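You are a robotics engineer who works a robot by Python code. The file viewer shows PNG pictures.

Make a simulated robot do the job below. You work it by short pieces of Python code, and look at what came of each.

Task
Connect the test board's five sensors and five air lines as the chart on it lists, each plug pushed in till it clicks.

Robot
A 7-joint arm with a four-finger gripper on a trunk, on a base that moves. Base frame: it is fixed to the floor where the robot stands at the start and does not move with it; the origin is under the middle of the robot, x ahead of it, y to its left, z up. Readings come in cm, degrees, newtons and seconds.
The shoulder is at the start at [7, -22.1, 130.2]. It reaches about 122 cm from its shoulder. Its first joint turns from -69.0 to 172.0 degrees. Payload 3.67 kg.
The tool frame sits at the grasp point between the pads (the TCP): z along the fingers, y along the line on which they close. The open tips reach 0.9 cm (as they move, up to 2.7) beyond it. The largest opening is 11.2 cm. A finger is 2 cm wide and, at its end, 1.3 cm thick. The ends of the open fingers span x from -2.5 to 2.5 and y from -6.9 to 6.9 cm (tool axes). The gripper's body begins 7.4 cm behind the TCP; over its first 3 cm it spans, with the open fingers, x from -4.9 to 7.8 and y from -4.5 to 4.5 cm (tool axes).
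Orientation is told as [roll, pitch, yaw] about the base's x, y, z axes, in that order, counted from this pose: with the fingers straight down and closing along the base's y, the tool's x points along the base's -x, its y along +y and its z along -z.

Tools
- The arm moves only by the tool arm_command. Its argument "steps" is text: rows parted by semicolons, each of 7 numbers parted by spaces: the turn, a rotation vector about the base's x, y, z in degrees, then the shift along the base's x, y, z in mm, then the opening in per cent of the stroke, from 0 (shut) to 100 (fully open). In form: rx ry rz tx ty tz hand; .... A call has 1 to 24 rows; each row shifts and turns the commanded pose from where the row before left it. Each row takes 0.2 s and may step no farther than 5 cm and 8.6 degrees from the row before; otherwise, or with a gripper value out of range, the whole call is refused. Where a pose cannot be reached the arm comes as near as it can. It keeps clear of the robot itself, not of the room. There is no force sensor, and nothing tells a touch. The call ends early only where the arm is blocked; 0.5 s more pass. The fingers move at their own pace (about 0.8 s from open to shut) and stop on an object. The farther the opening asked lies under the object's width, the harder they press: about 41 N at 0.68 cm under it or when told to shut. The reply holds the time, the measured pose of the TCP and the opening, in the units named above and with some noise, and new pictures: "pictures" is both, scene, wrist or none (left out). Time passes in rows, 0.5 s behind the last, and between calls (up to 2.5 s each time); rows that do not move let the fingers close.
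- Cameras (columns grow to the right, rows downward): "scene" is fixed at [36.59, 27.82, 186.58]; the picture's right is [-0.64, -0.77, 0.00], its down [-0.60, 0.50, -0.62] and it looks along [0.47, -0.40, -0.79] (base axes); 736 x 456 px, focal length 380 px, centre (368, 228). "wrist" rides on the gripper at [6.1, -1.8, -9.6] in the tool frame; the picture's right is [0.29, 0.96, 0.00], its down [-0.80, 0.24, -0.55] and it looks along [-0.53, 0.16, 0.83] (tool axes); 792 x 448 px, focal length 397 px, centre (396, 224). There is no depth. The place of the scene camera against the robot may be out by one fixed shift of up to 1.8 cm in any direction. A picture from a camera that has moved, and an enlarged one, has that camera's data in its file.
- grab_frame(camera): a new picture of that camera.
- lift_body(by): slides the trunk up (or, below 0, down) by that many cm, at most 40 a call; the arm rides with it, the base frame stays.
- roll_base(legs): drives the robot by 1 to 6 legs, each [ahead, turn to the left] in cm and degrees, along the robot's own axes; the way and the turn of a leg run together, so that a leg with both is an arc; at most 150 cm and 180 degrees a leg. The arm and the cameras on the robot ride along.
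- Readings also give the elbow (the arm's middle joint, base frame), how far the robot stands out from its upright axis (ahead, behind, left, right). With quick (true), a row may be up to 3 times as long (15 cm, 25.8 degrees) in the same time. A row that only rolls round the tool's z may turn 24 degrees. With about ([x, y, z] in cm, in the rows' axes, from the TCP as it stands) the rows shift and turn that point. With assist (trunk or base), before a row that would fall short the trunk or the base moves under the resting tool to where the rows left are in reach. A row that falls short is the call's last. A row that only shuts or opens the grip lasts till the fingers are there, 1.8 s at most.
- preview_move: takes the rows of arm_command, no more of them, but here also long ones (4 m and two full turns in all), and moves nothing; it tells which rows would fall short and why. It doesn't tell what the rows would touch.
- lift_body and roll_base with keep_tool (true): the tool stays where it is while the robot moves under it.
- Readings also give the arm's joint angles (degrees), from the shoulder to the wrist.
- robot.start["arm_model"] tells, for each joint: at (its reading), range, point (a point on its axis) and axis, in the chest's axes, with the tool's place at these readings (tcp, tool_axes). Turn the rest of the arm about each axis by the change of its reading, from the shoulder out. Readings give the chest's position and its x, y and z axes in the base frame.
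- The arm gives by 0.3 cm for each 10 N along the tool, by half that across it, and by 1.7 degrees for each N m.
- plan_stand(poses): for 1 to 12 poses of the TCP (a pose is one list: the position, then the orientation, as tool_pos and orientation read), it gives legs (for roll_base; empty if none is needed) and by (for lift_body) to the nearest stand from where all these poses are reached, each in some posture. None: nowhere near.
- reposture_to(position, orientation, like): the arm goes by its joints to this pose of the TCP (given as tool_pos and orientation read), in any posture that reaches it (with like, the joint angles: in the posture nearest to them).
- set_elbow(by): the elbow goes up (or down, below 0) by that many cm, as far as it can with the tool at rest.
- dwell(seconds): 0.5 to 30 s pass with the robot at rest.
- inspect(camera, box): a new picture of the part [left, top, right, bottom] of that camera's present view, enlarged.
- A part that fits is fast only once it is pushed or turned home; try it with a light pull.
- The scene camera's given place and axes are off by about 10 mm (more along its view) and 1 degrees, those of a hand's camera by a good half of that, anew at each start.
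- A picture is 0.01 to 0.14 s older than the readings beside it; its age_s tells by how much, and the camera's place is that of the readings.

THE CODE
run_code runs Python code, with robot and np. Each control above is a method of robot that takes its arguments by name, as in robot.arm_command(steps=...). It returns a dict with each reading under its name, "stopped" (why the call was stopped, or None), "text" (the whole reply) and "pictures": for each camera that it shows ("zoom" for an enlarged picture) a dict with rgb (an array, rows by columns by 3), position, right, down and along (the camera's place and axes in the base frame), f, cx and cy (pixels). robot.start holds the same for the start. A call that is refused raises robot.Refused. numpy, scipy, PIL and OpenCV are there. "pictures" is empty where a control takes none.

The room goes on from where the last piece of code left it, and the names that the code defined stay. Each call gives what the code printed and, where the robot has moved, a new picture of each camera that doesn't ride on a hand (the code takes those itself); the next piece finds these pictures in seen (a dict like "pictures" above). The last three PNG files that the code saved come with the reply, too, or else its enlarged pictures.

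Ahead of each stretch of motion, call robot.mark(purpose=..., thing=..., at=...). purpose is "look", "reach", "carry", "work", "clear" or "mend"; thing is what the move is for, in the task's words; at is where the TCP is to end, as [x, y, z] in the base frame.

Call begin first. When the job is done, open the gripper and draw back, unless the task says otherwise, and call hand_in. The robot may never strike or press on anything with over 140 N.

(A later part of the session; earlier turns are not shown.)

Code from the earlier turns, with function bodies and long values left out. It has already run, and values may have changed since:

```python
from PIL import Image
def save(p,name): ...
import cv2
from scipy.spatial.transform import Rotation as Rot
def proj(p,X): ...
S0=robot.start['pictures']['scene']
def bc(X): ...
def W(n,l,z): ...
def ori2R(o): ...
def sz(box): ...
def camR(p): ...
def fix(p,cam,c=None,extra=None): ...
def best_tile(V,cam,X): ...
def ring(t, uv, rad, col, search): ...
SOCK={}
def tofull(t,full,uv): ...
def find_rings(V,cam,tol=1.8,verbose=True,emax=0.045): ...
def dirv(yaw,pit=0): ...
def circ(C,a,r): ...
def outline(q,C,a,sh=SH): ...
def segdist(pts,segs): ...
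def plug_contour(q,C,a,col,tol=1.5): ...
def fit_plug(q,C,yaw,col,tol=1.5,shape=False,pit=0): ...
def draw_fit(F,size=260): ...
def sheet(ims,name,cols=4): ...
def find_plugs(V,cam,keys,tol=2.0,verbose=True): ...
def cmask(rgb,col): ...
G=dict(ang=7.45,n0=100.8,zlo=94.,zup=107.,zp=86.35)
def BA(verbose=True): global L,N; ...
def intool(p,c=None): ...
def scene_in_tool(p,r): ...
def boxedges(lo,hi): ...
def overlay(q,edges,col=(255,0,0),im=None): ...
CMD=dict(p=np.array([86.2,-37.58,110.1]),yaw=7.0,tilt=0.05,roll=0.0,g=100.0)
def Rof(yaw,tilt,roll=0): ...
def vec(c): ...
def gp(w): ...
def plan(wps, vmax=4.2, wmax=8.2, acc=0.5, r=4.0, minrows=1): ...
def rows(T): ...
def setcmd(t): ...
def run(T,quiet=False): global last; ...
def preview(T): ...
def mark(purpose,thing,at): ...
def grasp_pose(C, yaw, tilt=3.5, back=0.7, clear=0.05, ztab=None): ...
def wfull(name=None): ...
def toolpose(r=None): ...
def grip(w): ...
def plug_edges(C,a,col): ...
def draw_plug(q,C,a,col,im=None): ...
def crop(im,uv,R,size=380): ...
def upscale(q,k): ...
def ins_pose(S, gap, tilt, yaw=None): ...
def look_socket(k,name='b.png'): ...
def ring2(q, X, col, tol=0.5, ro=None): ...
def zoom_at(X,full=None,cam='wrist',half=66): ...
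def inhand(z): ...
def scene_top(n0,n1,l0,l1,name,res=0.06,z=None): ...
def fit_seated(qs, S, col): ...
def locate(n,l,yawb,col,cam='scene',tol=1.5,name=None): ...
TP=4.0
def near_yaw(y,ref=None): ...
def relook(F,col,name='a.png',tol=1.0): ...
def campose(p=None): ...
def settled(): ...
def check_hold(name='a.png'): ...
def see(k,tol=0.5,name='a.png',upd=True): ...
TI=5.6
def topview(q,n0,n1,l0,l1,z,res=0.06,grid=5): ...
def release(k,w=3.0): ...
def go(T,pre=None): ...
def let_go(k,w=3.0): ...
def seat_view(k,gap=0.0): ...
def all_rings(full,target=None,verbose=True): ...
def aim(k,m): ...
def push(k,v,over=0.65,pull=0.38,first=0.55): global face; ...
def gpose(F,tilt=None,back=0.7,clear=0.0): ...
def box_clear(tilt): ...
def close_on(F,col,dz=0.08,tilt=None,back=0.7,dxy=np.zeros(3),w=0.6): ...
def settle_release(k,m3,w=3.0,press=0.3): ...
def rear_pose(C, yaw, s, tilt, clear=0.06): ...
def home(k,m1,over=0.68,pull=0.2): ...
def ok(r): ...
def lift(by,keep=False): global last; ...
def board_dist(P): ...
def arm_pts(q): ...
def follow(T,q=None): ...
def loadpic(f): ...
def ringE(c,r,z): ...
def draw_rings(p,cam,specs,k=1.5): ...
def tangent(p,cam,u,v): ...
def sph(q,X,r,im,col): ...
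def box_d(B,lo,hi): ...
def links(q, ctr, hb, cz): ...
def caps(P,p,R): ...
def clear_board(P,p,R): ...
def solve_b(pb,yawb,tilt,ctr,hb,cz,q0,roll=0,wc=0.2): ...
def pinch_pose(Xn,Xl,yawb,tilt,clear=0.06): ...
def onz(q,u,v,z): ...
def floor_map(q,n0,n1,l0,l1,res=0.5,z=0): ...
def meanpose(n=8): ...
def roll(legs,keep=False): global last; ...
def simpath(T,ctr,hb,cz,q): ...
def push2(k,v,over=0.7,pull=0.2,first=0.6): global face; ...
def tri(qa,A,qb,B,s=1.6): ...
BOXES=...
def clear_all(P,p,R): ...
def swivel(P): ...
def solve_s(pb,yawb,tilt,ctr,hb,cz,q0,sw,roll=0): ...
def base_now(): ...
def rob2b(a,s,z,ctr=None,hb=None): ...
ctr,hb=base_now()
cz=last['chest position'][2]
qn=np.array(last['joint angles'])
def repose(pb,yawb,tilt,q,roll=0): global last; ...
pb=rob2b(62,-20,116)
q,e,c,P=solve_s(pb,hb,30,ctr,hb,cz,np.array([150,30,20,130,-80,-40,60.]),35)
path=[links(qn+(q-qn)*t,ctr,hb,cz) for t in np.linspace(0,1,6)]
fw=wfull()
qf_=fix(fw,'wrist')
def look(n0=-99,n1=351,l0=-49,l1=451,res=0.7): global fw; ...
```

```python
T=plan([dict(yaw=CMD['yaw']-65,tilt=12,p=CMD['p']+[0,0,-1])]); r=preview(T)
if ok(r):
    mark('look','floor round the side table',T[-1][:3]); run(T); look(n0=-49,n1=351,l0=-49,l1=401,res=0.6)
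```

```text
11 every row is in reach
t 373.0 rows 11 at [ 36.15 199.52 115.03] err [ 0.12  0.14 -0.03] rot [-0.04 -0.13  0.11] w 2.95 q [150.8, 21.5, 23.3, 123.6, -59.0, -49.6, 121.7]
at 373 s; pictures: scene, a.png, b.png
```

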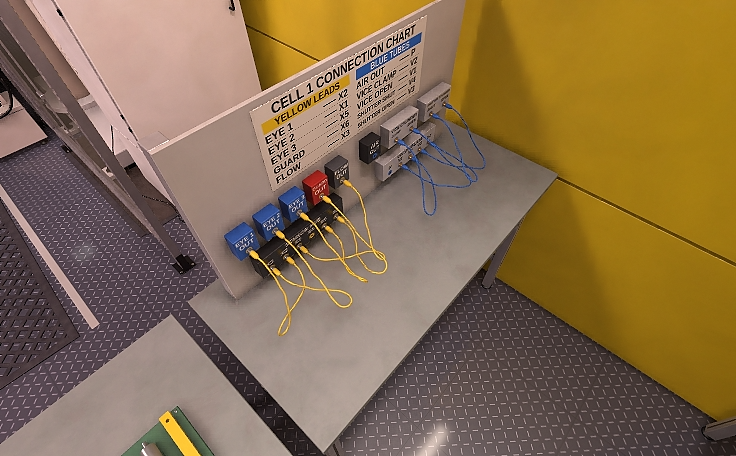

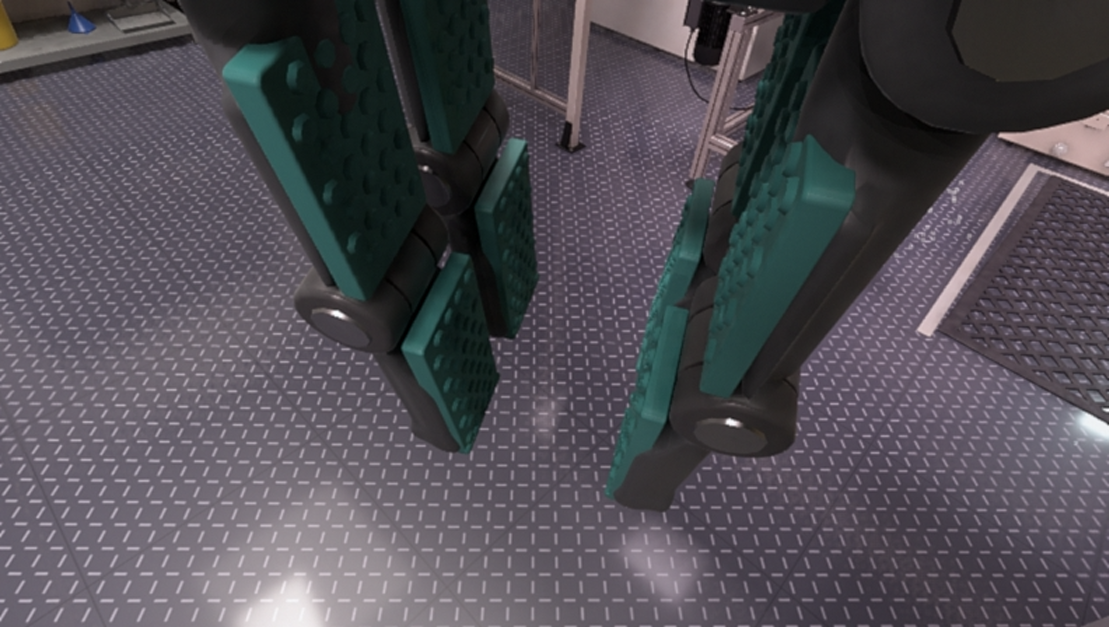

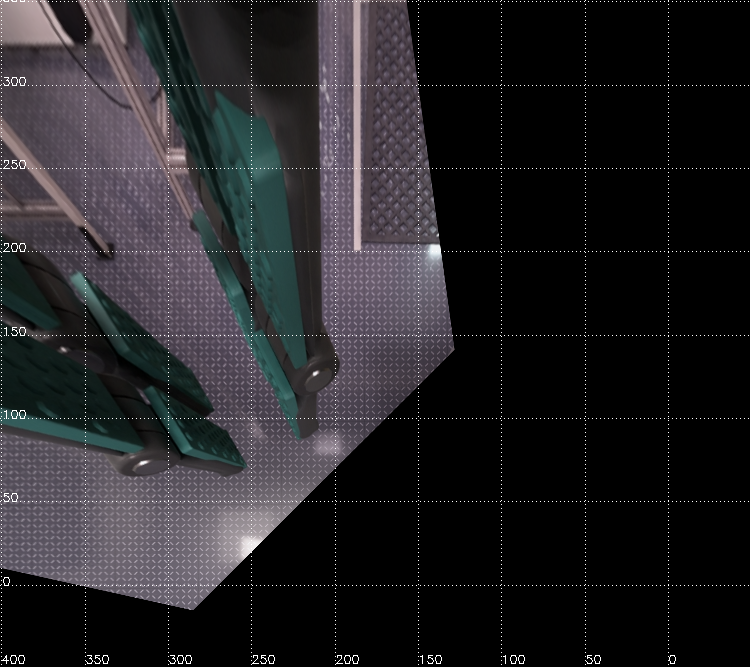

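```python
mark('reach','fifth air tube behind the board',W(112.9,-39.9,87.8))
r=roll([[10,-2],[109,-90],[109,-90]])
look(n0=51,n1=301,l0=-149,l1=201,res=0.5)
```

```text
t 385.6 base [162.24 155.24] heading -83.7 tool moved [ 113.05 -107.83    0.21] turned [  -0.03    0.05 -175.87] sd [0. 0. 0.] q [150.8, 21.4, 23.3, 123.5, -58.7, -49.5, 121.4] elbow [126.39 117.12 169.29]
at 386 s; pictures: scene, a.png, b.png
```

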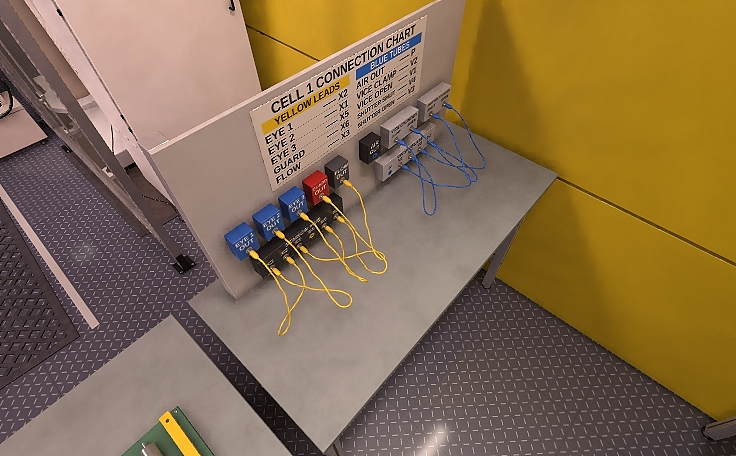

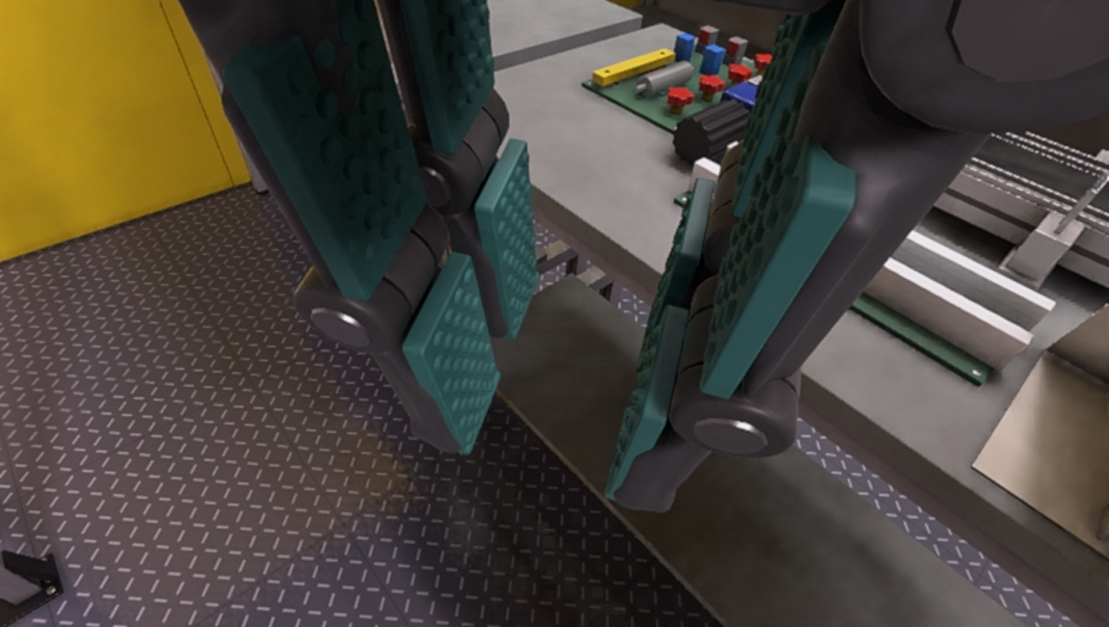

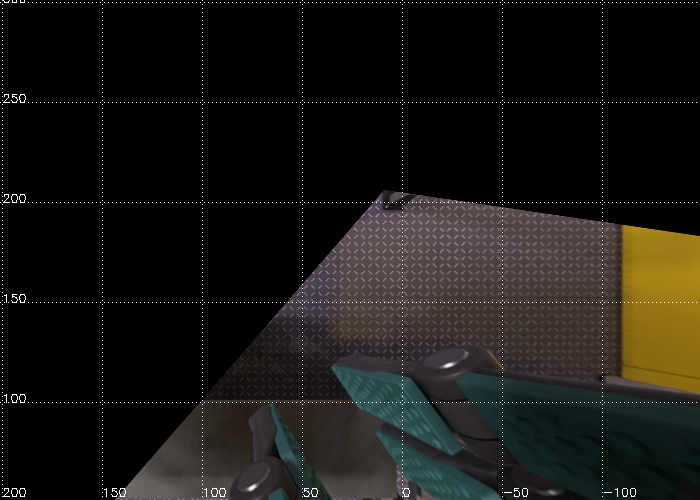

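```python
r=roll([[20,-8.3],[97,1.5]])
fw=wfull('a.png'); qw5=fix(fw,'wrist')
Image.fromarray(topview(qw5,100,122,-80,-20,G['zp']-0.2,0.06)).save('b.png')
```

```text
t 391.9 base [160.82  37.35] heading -90.1 tool moved [  -7.93 -116.     -0.11] turned [ 0.09  0.1  -6.2 ] sd [0. 0. 0.] q [150.8, 21.4, 23.3, 123.5, -58.7, -49.5, 121.3] elbow [121.22   3.9  169.27]
at 392 s; pictures: scene, a.png, b.png
```

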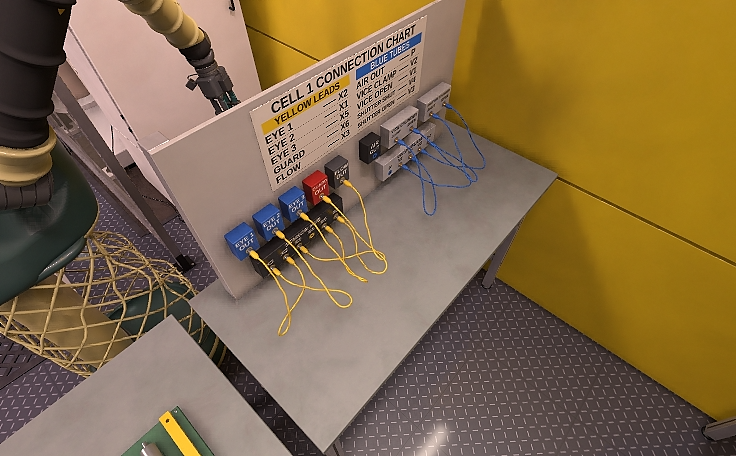

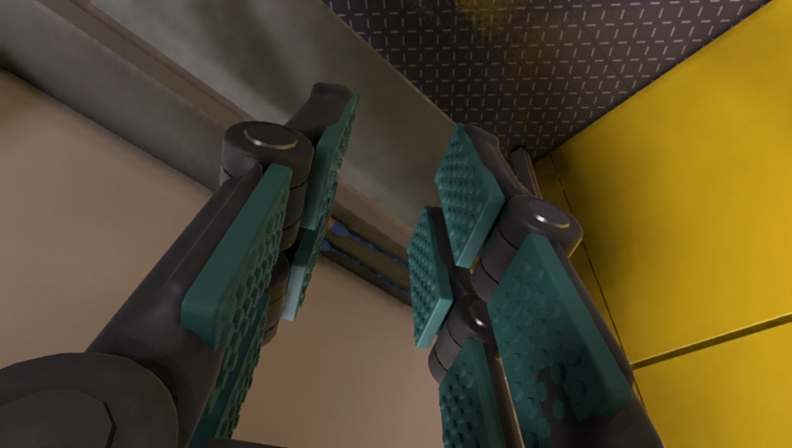

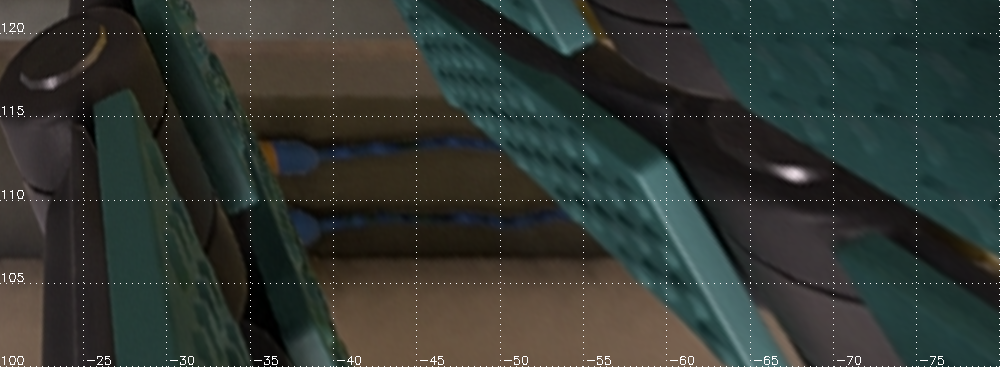

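```python
ctr,hb=base_now(); cz=last['chest position'][2]; qn=np.array(last['joint angles'])
def hand_clear(p,R):
    pts=np.array([[x,y,z] for x in(-4.9,7.8) for y in(-4.5,4.5) for z in(-7.4,-12)]+[[x,y,z] for x in(-2.5,2.5) for y in(-3.4,3.4) for z in(2.7,-2)])@R.T+p
    return min(box_d(pts,lo,hi).min() for lo,hi in BOXES)
pb=np.array([114.5,-40,94.5]); q,e,c,P=solve_s(pb,91,4,ctr,hb,cz,np.array([118,10,-15,85,20,-40,150.]),-14)
print(q.round(0),e,c.round(1),P[3].round(0))
for t in np.linspace(0,1,9):
    P_,p_,R_=links(qn+(q-qn)*t,ctr,hb,cz); print(p_.round(0),clear_all(P_,p_,R_).round(0),round(hand_clear(p_,R_),1))
o=simpath([np.r_[W(*x),91+G['ang'],4,0,10] for x in np.linspace(pb,[112.6,-39.8,87.8],4)],ctr,hb,cz,q)
print(o[-1][0].round(0),clear_all(*links(o[-1][0],ctr,hb,cz)).round(1))
```

```text
[122.   6. -20.  89.  20. -40. 146.] 3.848831079941313e-14 [22.1 18.9 22.4 14.8  4.2  4.2] [132. -15. 153.]
[141. -24. 115.] [21. 17. 25. 24. 25. 34.] 30.0
[138. -25. 111.] [21. 17. 24. 23. 24. 31.] 27.8
[136. -27. 108.] [21. 17. 24. 21. 22. 27.] 25.0
[133. -28. 105.] [21. 17. 24. 20. 20. 23.] 20.8
[129. -30. 102.] [21. 17. 24. 18. 18. 19.] 16.8
[126. -32.  99.] [21. 17. 23. 17. 15. 15.] 13.1
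[122. -34.  97.] [22. 18. 23. 16. 11. 11.] 9.6
[118. -37.  96.] [22. 18. 22. 15.  8.  8.] 6.5
[115. -40.  94.] [22. 19. 22. 15.  4.  4.] 3.8
[116.   9. -19.  85.  20. -37. 145.] [21.2 17.4 18.3 12.3  2.3  2.3]
at 392 s; pictures: none, as the robot has not moved
```

```python
repose(pb,91-360,4,q)
F5=dict(C=W(112.6,-36.65,G['zp']),yaw=91+G['ang'])
e=settled(); F5b=relook(F5,'b',tol=1.0)
Image.fromarray(topview(fix(wfull(),'wrist'),102,120,-48,-28,85.0,0.025,1)).save('b.png')
```

```text
t 394.9 err [-0.02  0.01  0.04] rot [0.2 0.1 0. ] q [122.0, 5.5, -21.3, 88.4, 21.5, -40.9, 145.0] elbow [132.51 -15.05 152.72] out [87.0, 28.0, 30.0, 53.1] 
settled err [0.05 0.05 0.04] rot [ 0.26 -0.01  0.05]
wrist C [112.83 -36.16] moved [0.23 0.49] dir 91.0 R 0.705 err 0.004
at 395 s; pictures: scene, a.png, b.png
```

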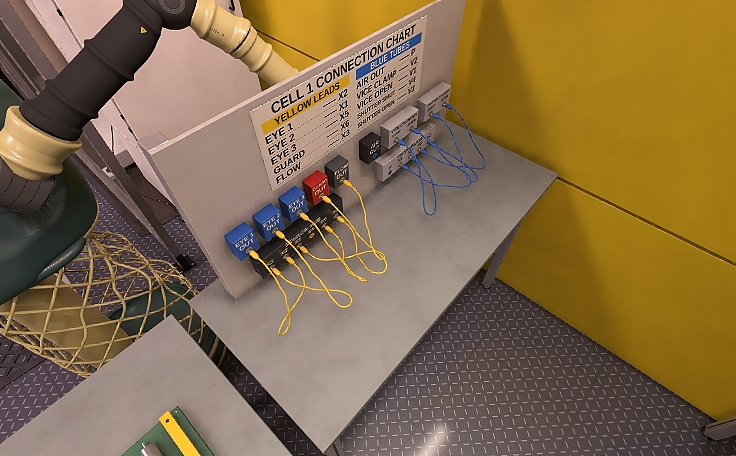

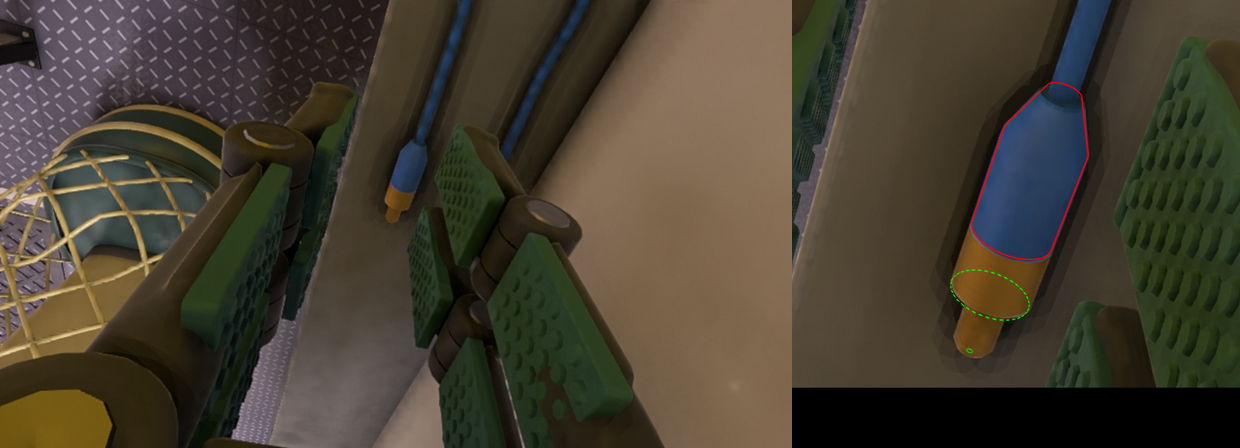

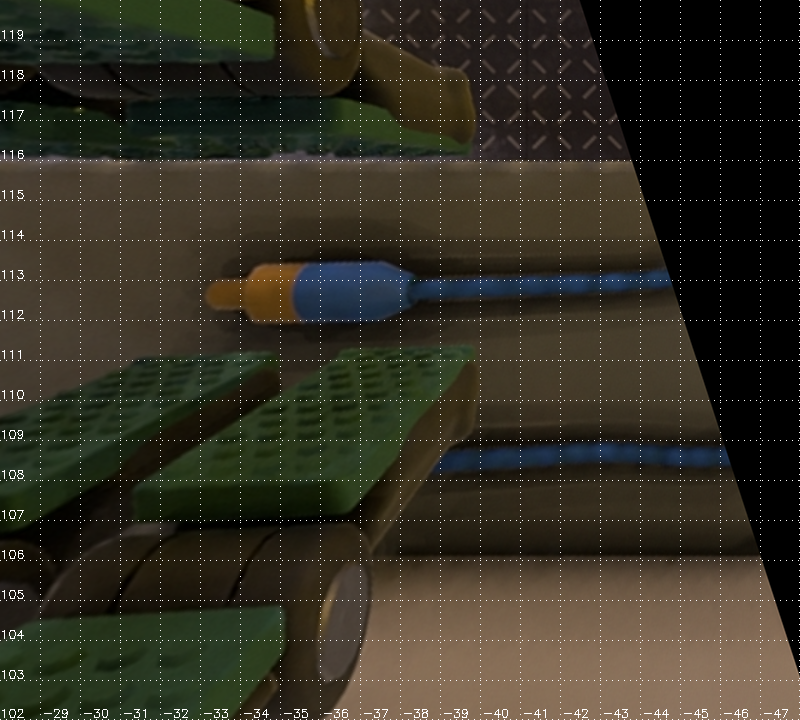

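```python
F5=dict(C=F5b['C']-np.r_[e[:2],0]*0.7,yaw=F5b['yaw']); g0=gpose(F5,TP,0.75)
mark('reach','plug of the fifth air tube',g0)
T=plan([dict(p=g0+[0,0,3.5],yaw=near_yaw(F5['yaw']),r=1),dict(p=g0+[0,0,1.8])],vmax=1.8); r=preview(T)
if ok(r):
    run(T); e=settled(); F5c=relook(F5,'b',tol=0.8); print(bc(np.array(last['elbow'])))
    # height of the plug from the two views
    oa=F5b['q']['position']; ob=F5c['q']['position']; da=F5b['C']-oa; db=F5c['C']-ob
    t=np.linalg.lstsq(np.stack([da,-db],1),ob-oa,rcond=None)[0]; print('two-view point',bc(oa+da*t[0]),bc(ob+db*t[1]))
```

```text
5 every row is in reach
t 396.4 rows 5 at [113.04 -39.54  89.62] err [0.19 0.06 0.1 ] rot [0.2 0.1 0.1] w 2.95 q [117.8, 7.5, -20.7, 86.5, 22.2, -38.3, 143.5] 
settled err [0.06 0.03 0.02] rot [0.19 0.04 0.15]
wrist C [112.73 -36.28] moved [-0.06 -0.08] dir 91.4 R 0.697 err 0.003
[130.9  -16.56 149.28]
two-view point [112.69 -35.73  84.94] [112.64 -35.71  84.96]
at 396 s; pictures: scene, a.png
```

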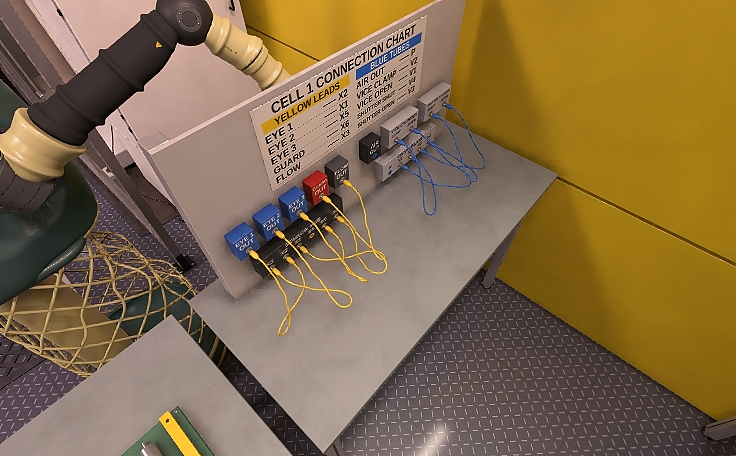

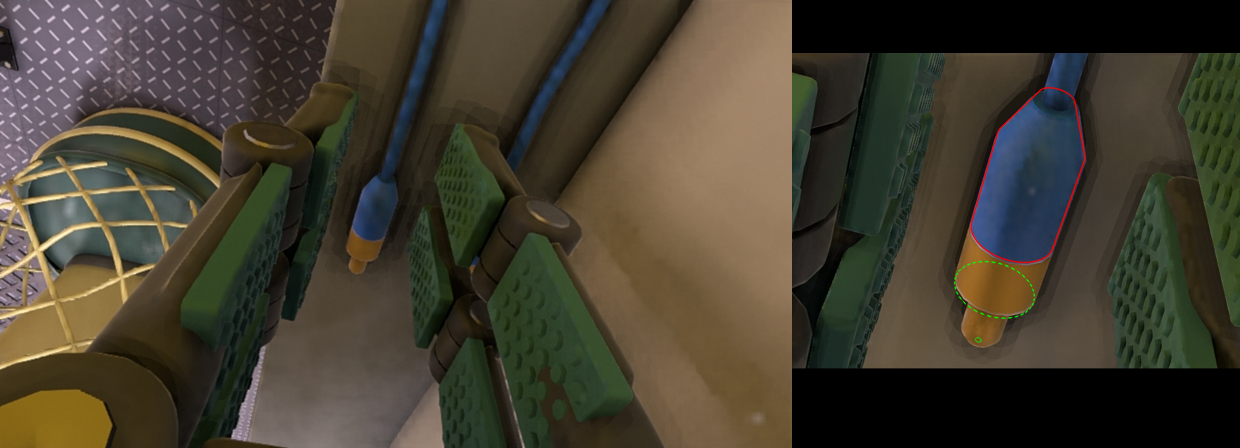

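```python
F=dict(C=F5c['C']-np.r_[e[:2],0],yaw=F5c['yaw'])
close_on(F,'b',dz=0.02,tilt=TP,back=0.75); check_hold(); print('box clear',box_clear(4.8),box_clear(TI))
```

```text
t 398.1 rows 4 at [112.82 -39.63  87.76] err [0.06 0.08 0.02] rot [0.1  0.   0.12] w 1.41 q [116.3, 8.0, -20.2, 85.9, 22.5, -37.1, 142.9] 
in-hand z measured 2.37 if tips on table 2.42
in hand [-3.24  0.    2.4 ] shift 0.0
box clear 0.36004104295371436 0.5134050688583467
at 398 s; pictures: scene, a.png
```

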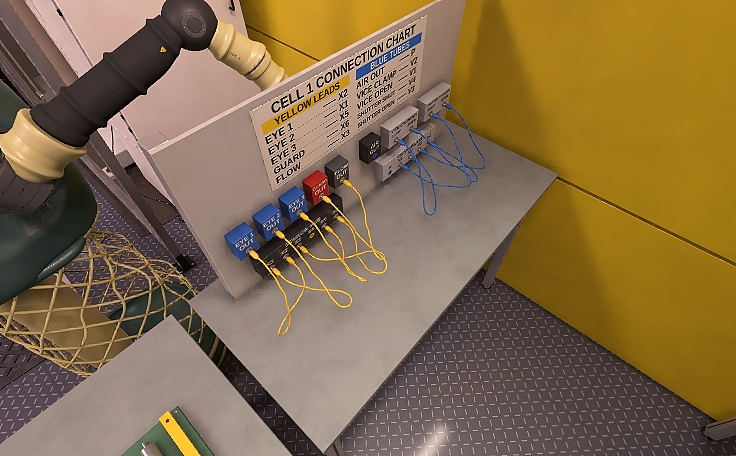

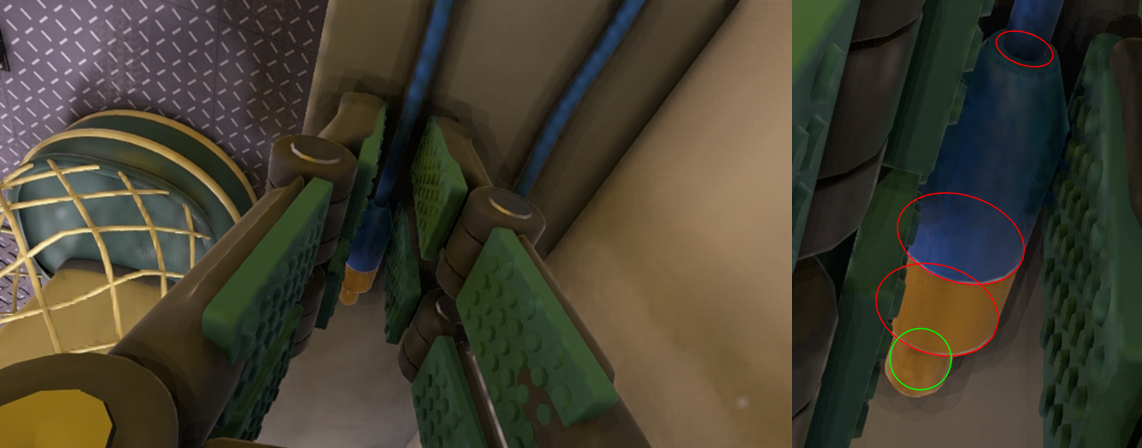

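```python
ctr,hb=base_now(); cz=last['chest position'][2]; up=last['trunk travel left (down, up)'][1]; print(cz,up)
sv=dict(CMD); CMD['p']=CMD['p']+[0,0,10]
carry=rob2b(64,-18,143.5)
T1=plan([dict(p=W(114,-39.5,110),r=8),dict(p=W(114,-38,143.5),tilt=6)],vmax=3.0,acc=0.3)
setcmd(T1[-1]); T2=plan([dict(p=W(*carry),yaw=CMD['yaw']+(hb+269),tilt=10)],vmax=3.0,acc=0.145)
CMD.update(sv)
o=simpath(np.vstack([T1,T2]),ctr,hb,cz+10,np.array(last['joint angles']))
for i in range(0,len(o),4): print(i,bc(np.vstack([T1,T2])[i,:3]).round(0),o[i][0].round(0),round(o[i][1],2),o[i][2].round(0),clear_all(*links(o[i][0],ctr,hb,cz+10)).min().round(1))
print(o[-1][0].round(0),len(T1),len(T2))
```

```text
128.22 11.0
0 [113. -40.  98.] [117.   8. -20.  86.  22. -38. 143.] 0.0 [130. -17. 158.] 2.5
4 [114. -40. 108.] [125.   5. -23.  90.  21. -43. 144.] 0.0 [133. -14. 165.] 3.4
8 [114. -39. 119.] [133.   2. -26.  91.  19. -51. 145.] 0.0 [135. -10. 172.] 3.7
12 [114. -39. 131.] [141.   0. -28.  89.  17. -61. 146.] 0.0 [137.  -5. 176.] 6.4
16 [114. -38. 142.] [146.  -1. -30.  84.  15. -72. 147.] 0.0 [138.  -1. 179.] 15.3
20 [114. -38. 144.] [147.  -1. -30.  84.  14. -73. 145.] 0.0 [138.  -1. 180.] 17.1
24 [118. -37. 144.] [150.  -1. -25.  88.   9. -70. 131.] 0.0 [138.   2. 182.] 18.9
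28 [123. -35. 144.] [156.  -0. -16.  95.  -0. -65. 110.] 0.0 [138.   6. 184.] 22.6
32 [128. -32. 144.] [161.   2.  -7. 101.  -9. -60.  90.] 0.0 [136.  10. 186.] 26.8
36 [133. -30. 144.] [165.   7.   2. 107. -18. -55.  70.] 0.0 [133.  14. 187.] 28.1
40 [138. -28. 144.] [167.  13.  12. 112. -26. -53.  51.] 0.0 [128.  16. 187.] 27.3
44 [142. -27. 144.] [167.  18.  19. 115. -31. -53.  36.] 0.0 [123.  16. 186.] 26.2
[167.  20.  20. 115. -32. -53.  33.] 19 29
at 398 s; pictures: none, as the robot has not moved
```

```python
mark('carry','fifth air tube round to P',ins_pose(SOCK['P'],0.6,5.0))
lift(10)
T1=plan([dict(p=W(114,-39.5,110),r=8),dict(p=W(114,-38,143.5),tilt=6)],vmax=3.0,acc=0.25); r=preview(T1)
if ok(r):
    run(T1); wfull('a.png'); print(bc(np.array(last['elbow'])))
```

```text
lift [154.2, 58.95, 138.14] [ 0.12  0.1  -0.  ] None
20 every row is in reach
t 404.2 rows 20 at [113.94 -37.88 143.68] err [-0.06  0.12  0.18] rot [-0.01  0.2   0.14] w 1.41 q [146.8, -1.0, -30.1, 83.2, 14.3, -73.5, 147.4] 
[137.67  -0.71 180.1 ]
at 404 s; pictures: scene, a.png
```

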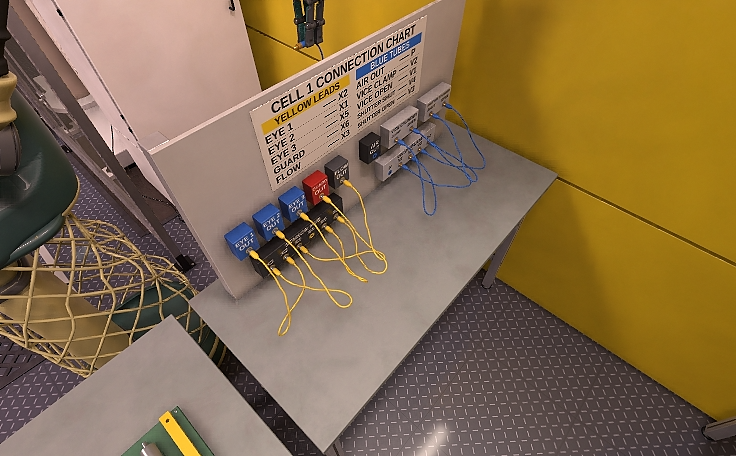

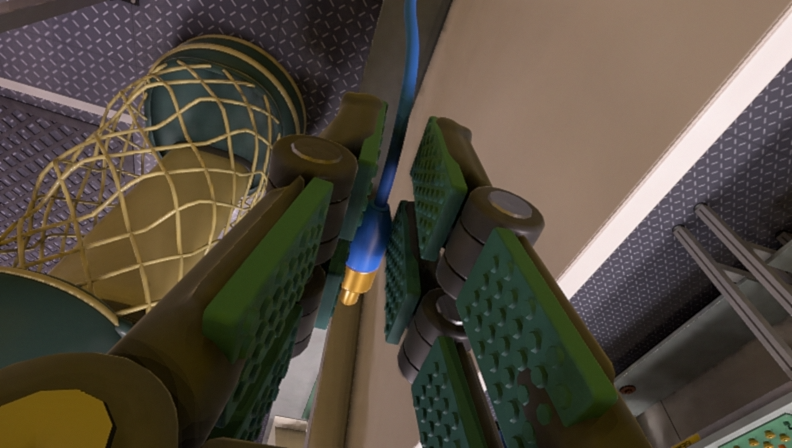

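```python
T2=plan([dict(p=W(*rob2b(62,-18,143.7)),yaw=CMD['yaw']+125,tilt=8)],vmax=3.0,acc=0.145); r=preview(T2)
if ok(r) and len(T2)<=24:
    run(T2); wfull('a.png'); print(bc(np.array(last['elbow'])),last['stands out'])
```

```text
22 every row is in reach
t 411.6 rows 22 at [142.72 -24.37 143.81] err [-0.03  0.22  0.11] rot [ 0.28 -0.04 -0.01] w 1.41 q [169.5, 9.5, 14.9, 114.9, -23.1, -56.2, 79.1] 
[131.24  17.92 188.37] [66.5, 28.0, 30.0, 37.3]
at 412 s; pictures: scene, a.png
```

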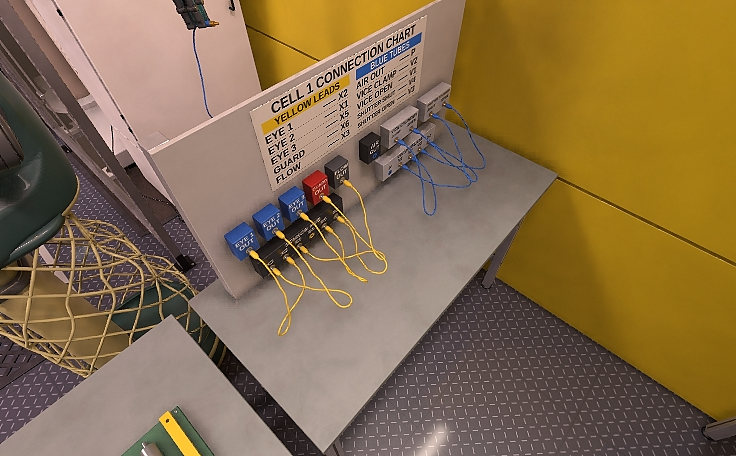

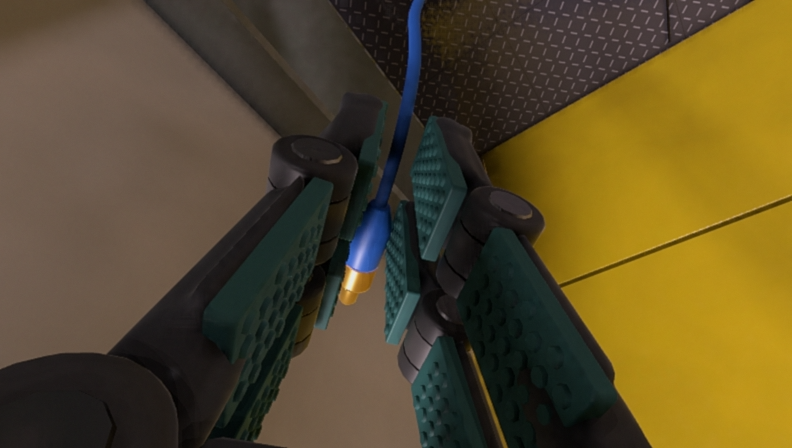

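```python
r=roll([[-150,0],[-22,0],[0,-92]]); wfull('a.png'); print(last['grip_width'])
```

```text
t 427.0 base [163.13 209.02] heading -182.8 tool moved [-40.54 254.66  -0.09] turned [ -0.     0.01 -92.67] sd [0. 0. 0.] q [169.5, 9.8, 15.1, 115.0, -23.5, -56.4, 79.5] elbow [144.96 240.11 188.24] 
1.41
at 427 s; pictures: scene, a.png
```

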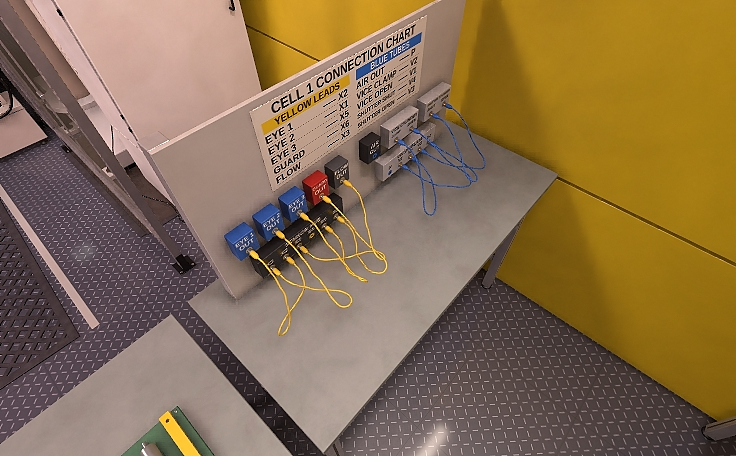

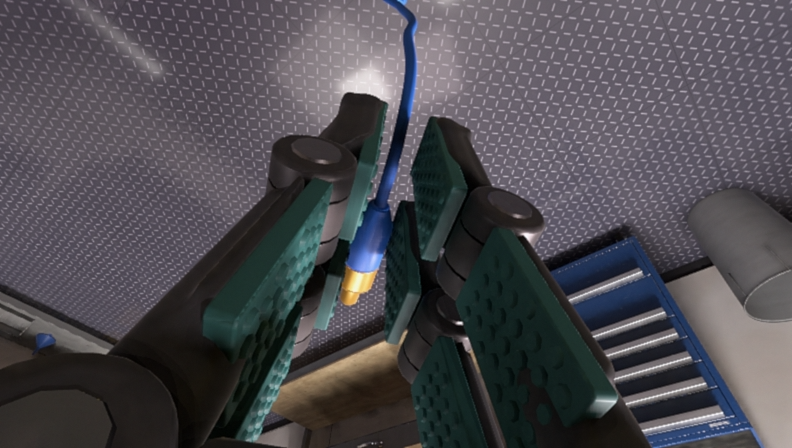

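```python
r=roll([[76,3],[110,91]]); wfull('a.png'); print(last['grip_width'])
```

```text
t 447.4 base [ 15.74 140.21] heading -91.1 tool moved [-105.98 -151.57    0.07] turned [-0.01 -0.03 91.68] sd [0.01 0.02 0.03] q [169.5, 9.8, 15.1, 114.9, -23.4, -56.4, 79.5] elbow [-15.01 121.01 188.13] 
1.41
at 448 s; pictures: scene, a.png
```

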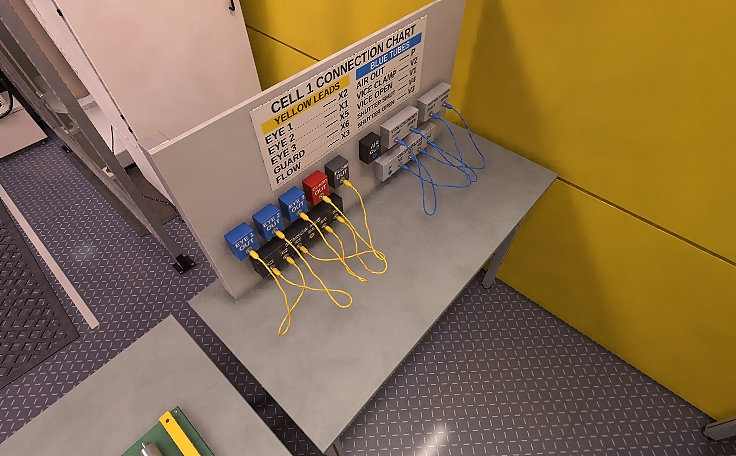

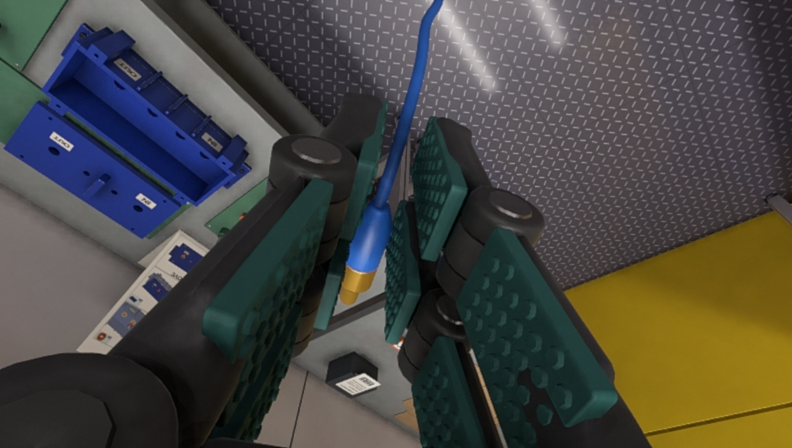

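```python
r=roll([[146,-0.5]]); fw=wfull('a.png')
Pt=CMD['p']; qs_=fix(S0,'scene'); print(bc(Pt),proj(qs_,Pt),proj(qs_,Pt-[0,0,55]))
```

```text
t 465.2 base [12.91 -6.64] heading -90.8 tool moved [  -2.22 -146.7    -0.04] turned [-0.01  0.01  0.2 ] sd [0.01 0.05 0.02] q [169.5, 9.8, 15.1, 115.0, -23.5, -56.3, 79.5] elbow [-17.34 -26.11 188.21] 
[ -5.98 -68.19 143.64] [1027.41  211.01] [739.27 351.15]
at 465 s; pictures: scene, a.png
```

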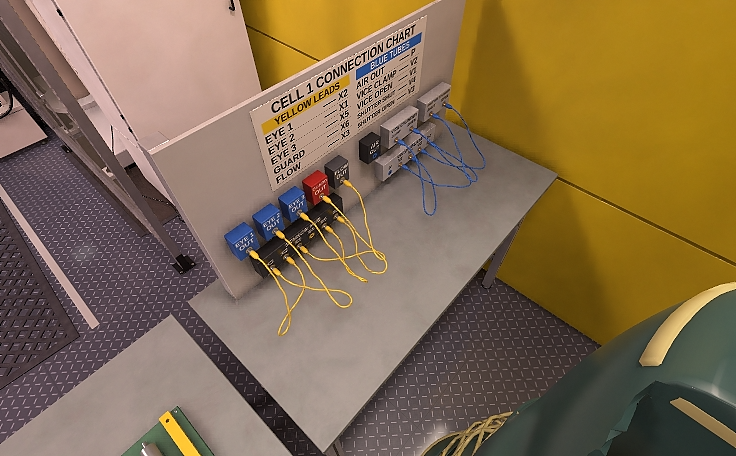

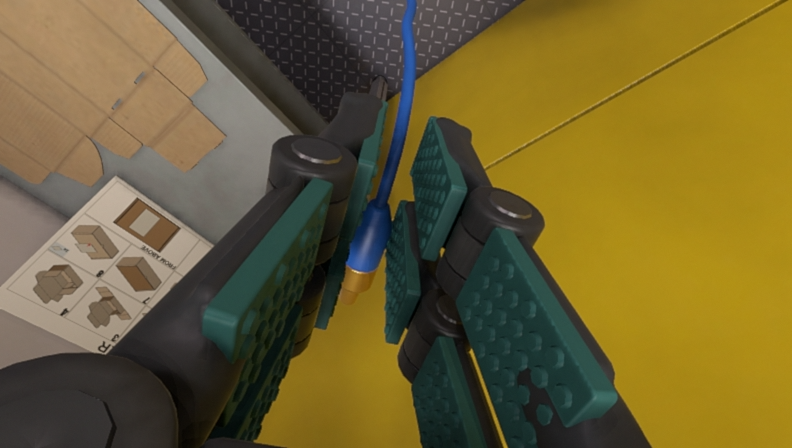

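```python
r=roll([[0,82]]); qs_=fix(S0,'scene'); print(bc(CMD['p']),CMD['yaw']-G['ang'])
save(sz([330,120,560,400]),'a.png')
```

```text
t 472.1 base [12.54 -5.98] heading -7.5 tool moved [78.04 35.64 -0.02] turned [ 0.09 -0.03 83.39] sd [0.01 0.01 0.01] q [169.5, 9.7, 15.0, 115.0, -23.4, -56.3, 79.4] elbow [ 28.86 -38.71 188.29] 
[ 72.06 -32.56 143.62] -60.991222540471206
at 472 s; pictures: scene, a.png
```

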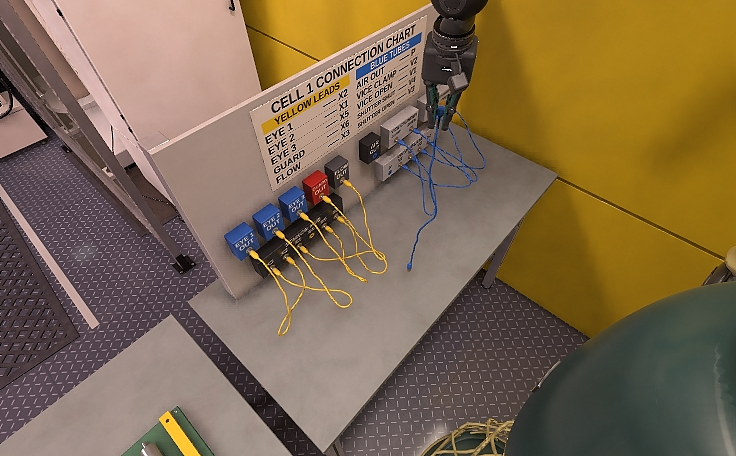

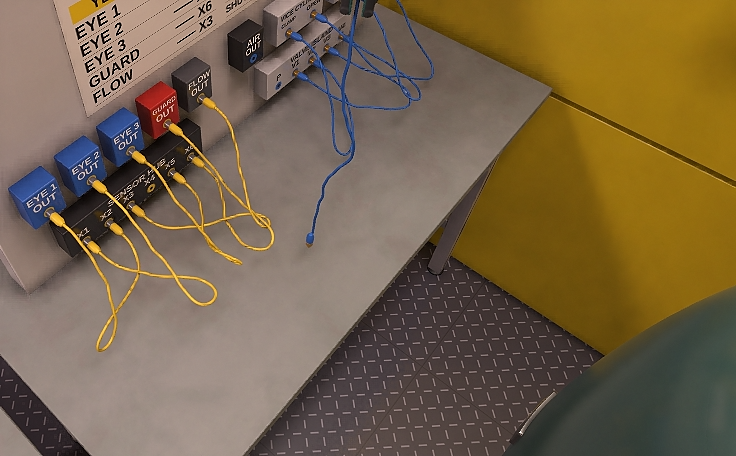

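```python
T=plan([dict(p=W(74.5,-37,134),r=5),dict(p=W(74.5,-46,122),r=6),dict(p=W(75,-51,110),yaw=near_yaw(G['ang']-45),tilt=5)],vmax=2.4,acc=0.2); r=preview(T)
if ok(r):
    run(T); q=scene_top(56,104,-80,0,'a.png',res=0.08); print(bc(np.array(last['elbow'])))
```

```text
21 every row is in reach
t 479.4 rows 21 at [ 74.75 -50.97 110.05] err [-0.25  0.03  0.05] rot [-0.14  0.14 -0.18] w 1.41 q [140.2, 20.7, -0.2, 114.8, -44.9, -25.6, 64.3] 
[ 48.19 -52.18 173.24]
at 479 s; pictures: scene, a.png
```

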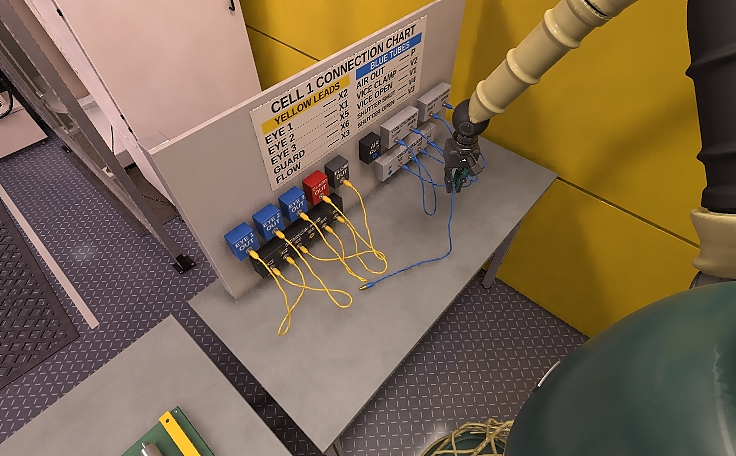

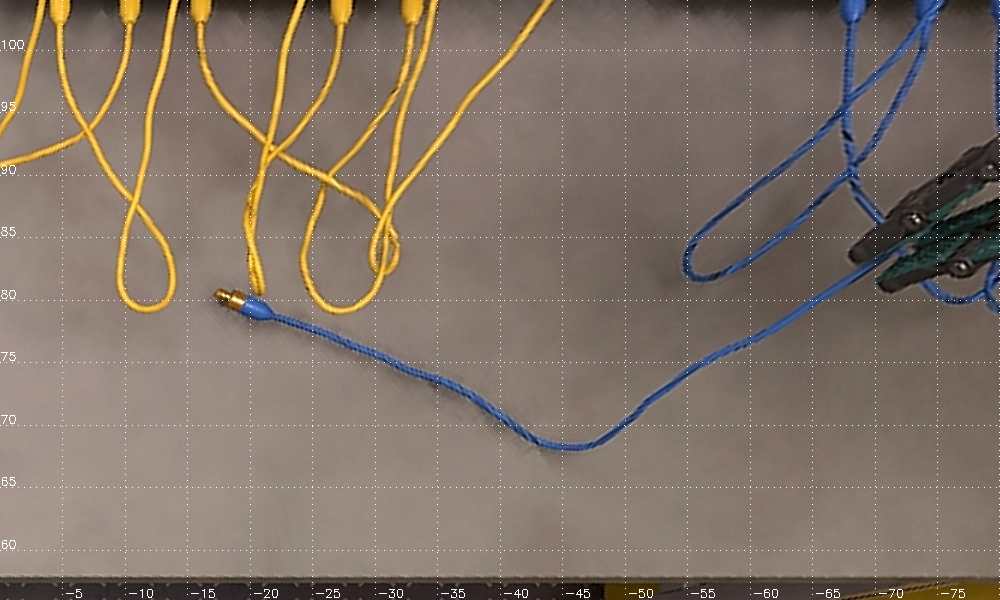

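```python
mark('mend','draw the free plug out from under the yellow loops',W(68,-58,132))
T=plan([dict(p=W(68,-58,132),yaw=near_yaw(G['ang']-55))],vmax=2.4,acc=0.3); r=preview(T)
if ok(r):
    run(T); q=scene_top(56,104,-80,0,'a.png',res=0.08)
```

```text
14 every row is in reach
t 482.7 rows 14 at [ 67.68 -58.02 132.17] err [-0.32 -0.02  0.17] rot [ 0.03 -0.22  0.25] w 1.41 q [167.2, 27.0, -6.7, 116.9, -38.1, -47.7, 59.4]
at 483 s; pictures: scene, a.png
```

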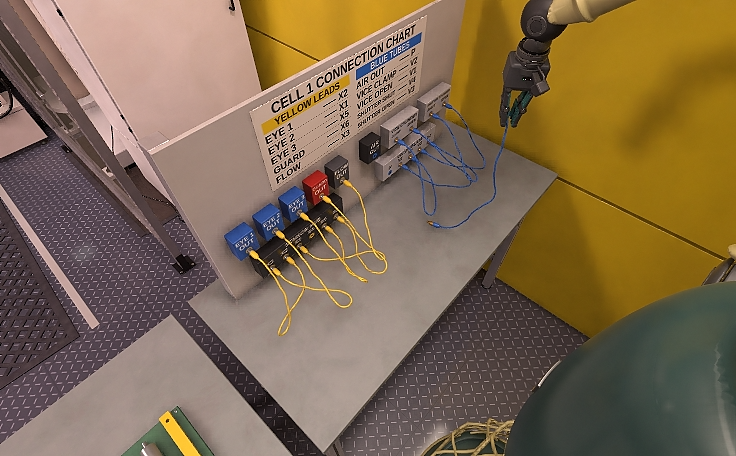

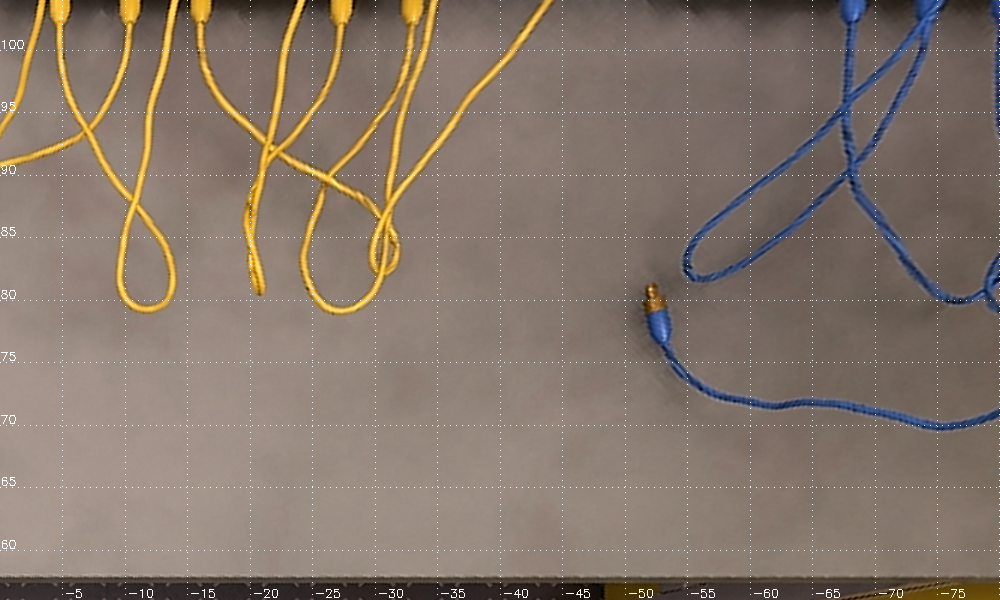

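```python
mark('carry','fifth air tube to P',ins_pose(SOCK['P'],0.6,5.0))
T=plan([dict(p=W(76.5,-60,129.5),yaw=near_yaw(G['ang']+8))],vmax=2.0,wmax=6,acc=0.3); r=preview(T)
if ok(r):
    run(T); q=scene_top(56,104,-80,0,'a.png',res=0.08)
```

```text
14 every row is in reach
t 486.1 rows 14 at [ 76.28 -60.04 129.61] err [-0.22 -0.04  0.11] rot [-0.13  0.18 -0.17] w 1.41 q [156.2, 42.9, 9.4, 105.4, -50.8, -57.5, 4.3]
at 486 s; pictures: scene, a.png
```

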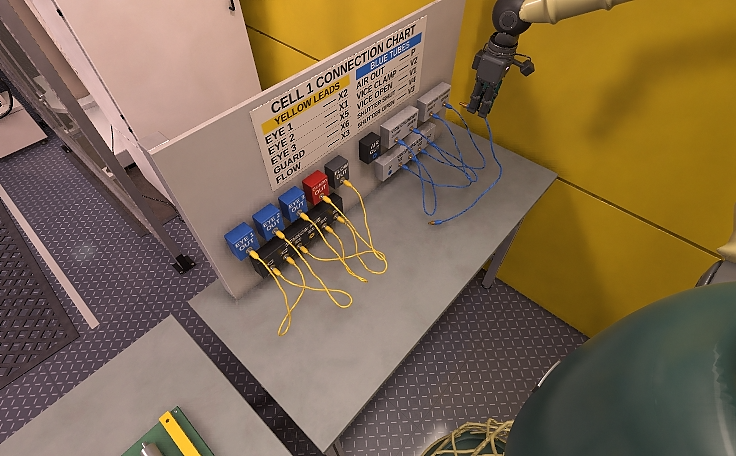

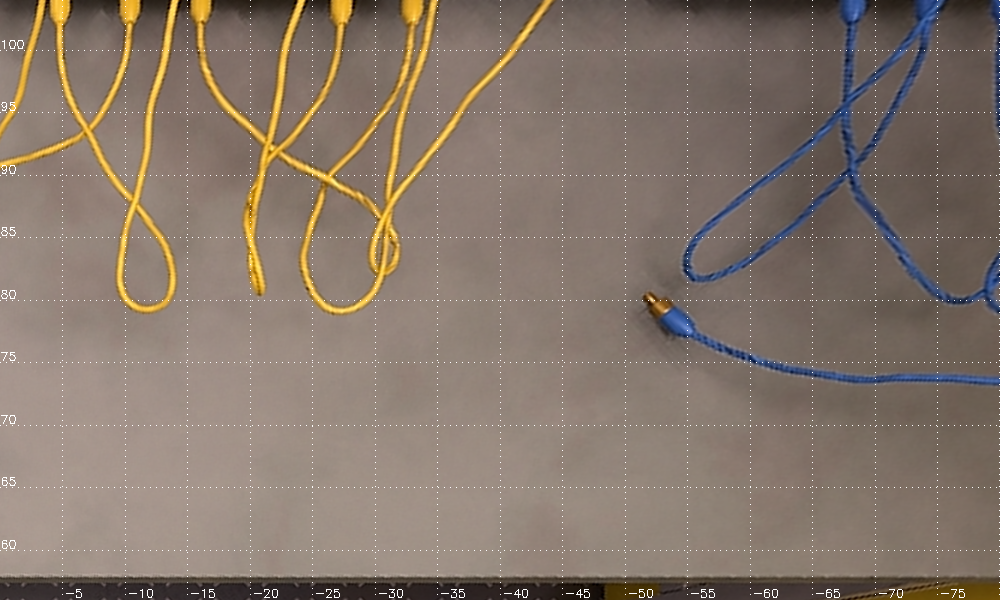

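```python
T=plan([dict(p=W(69,-69,129.5),r=5),dict(p=W(76,-76,128.5),r=5),dict(p=W(82.5,-75,127),yaw=near_yaw(G['ang']+0))],vmax=1.6,acc=0.3); r=preview(T)
if ok(r):
    run(T); q=scene_top(56,104,-90,-10,'a.png',res=0.08); print(last['chest axes'][2],bc(np.array(last['elbow'])))
```

```text
20 every row is in reach
t 491.4 rows 20 at [ 82.26 -75.1  127.02] err [-0.24 -0.1   0.02] rot [-0.1  -0.    0.23] w 1.41 q [145.4, 46.2, 10.2, 85.0, -48.1, -61.2, -4.3] 
[0.0002, -0.0009, 1.0] [ 35.14 -69.18 166.37]
at 491 s; pictures: scene, a.png
```

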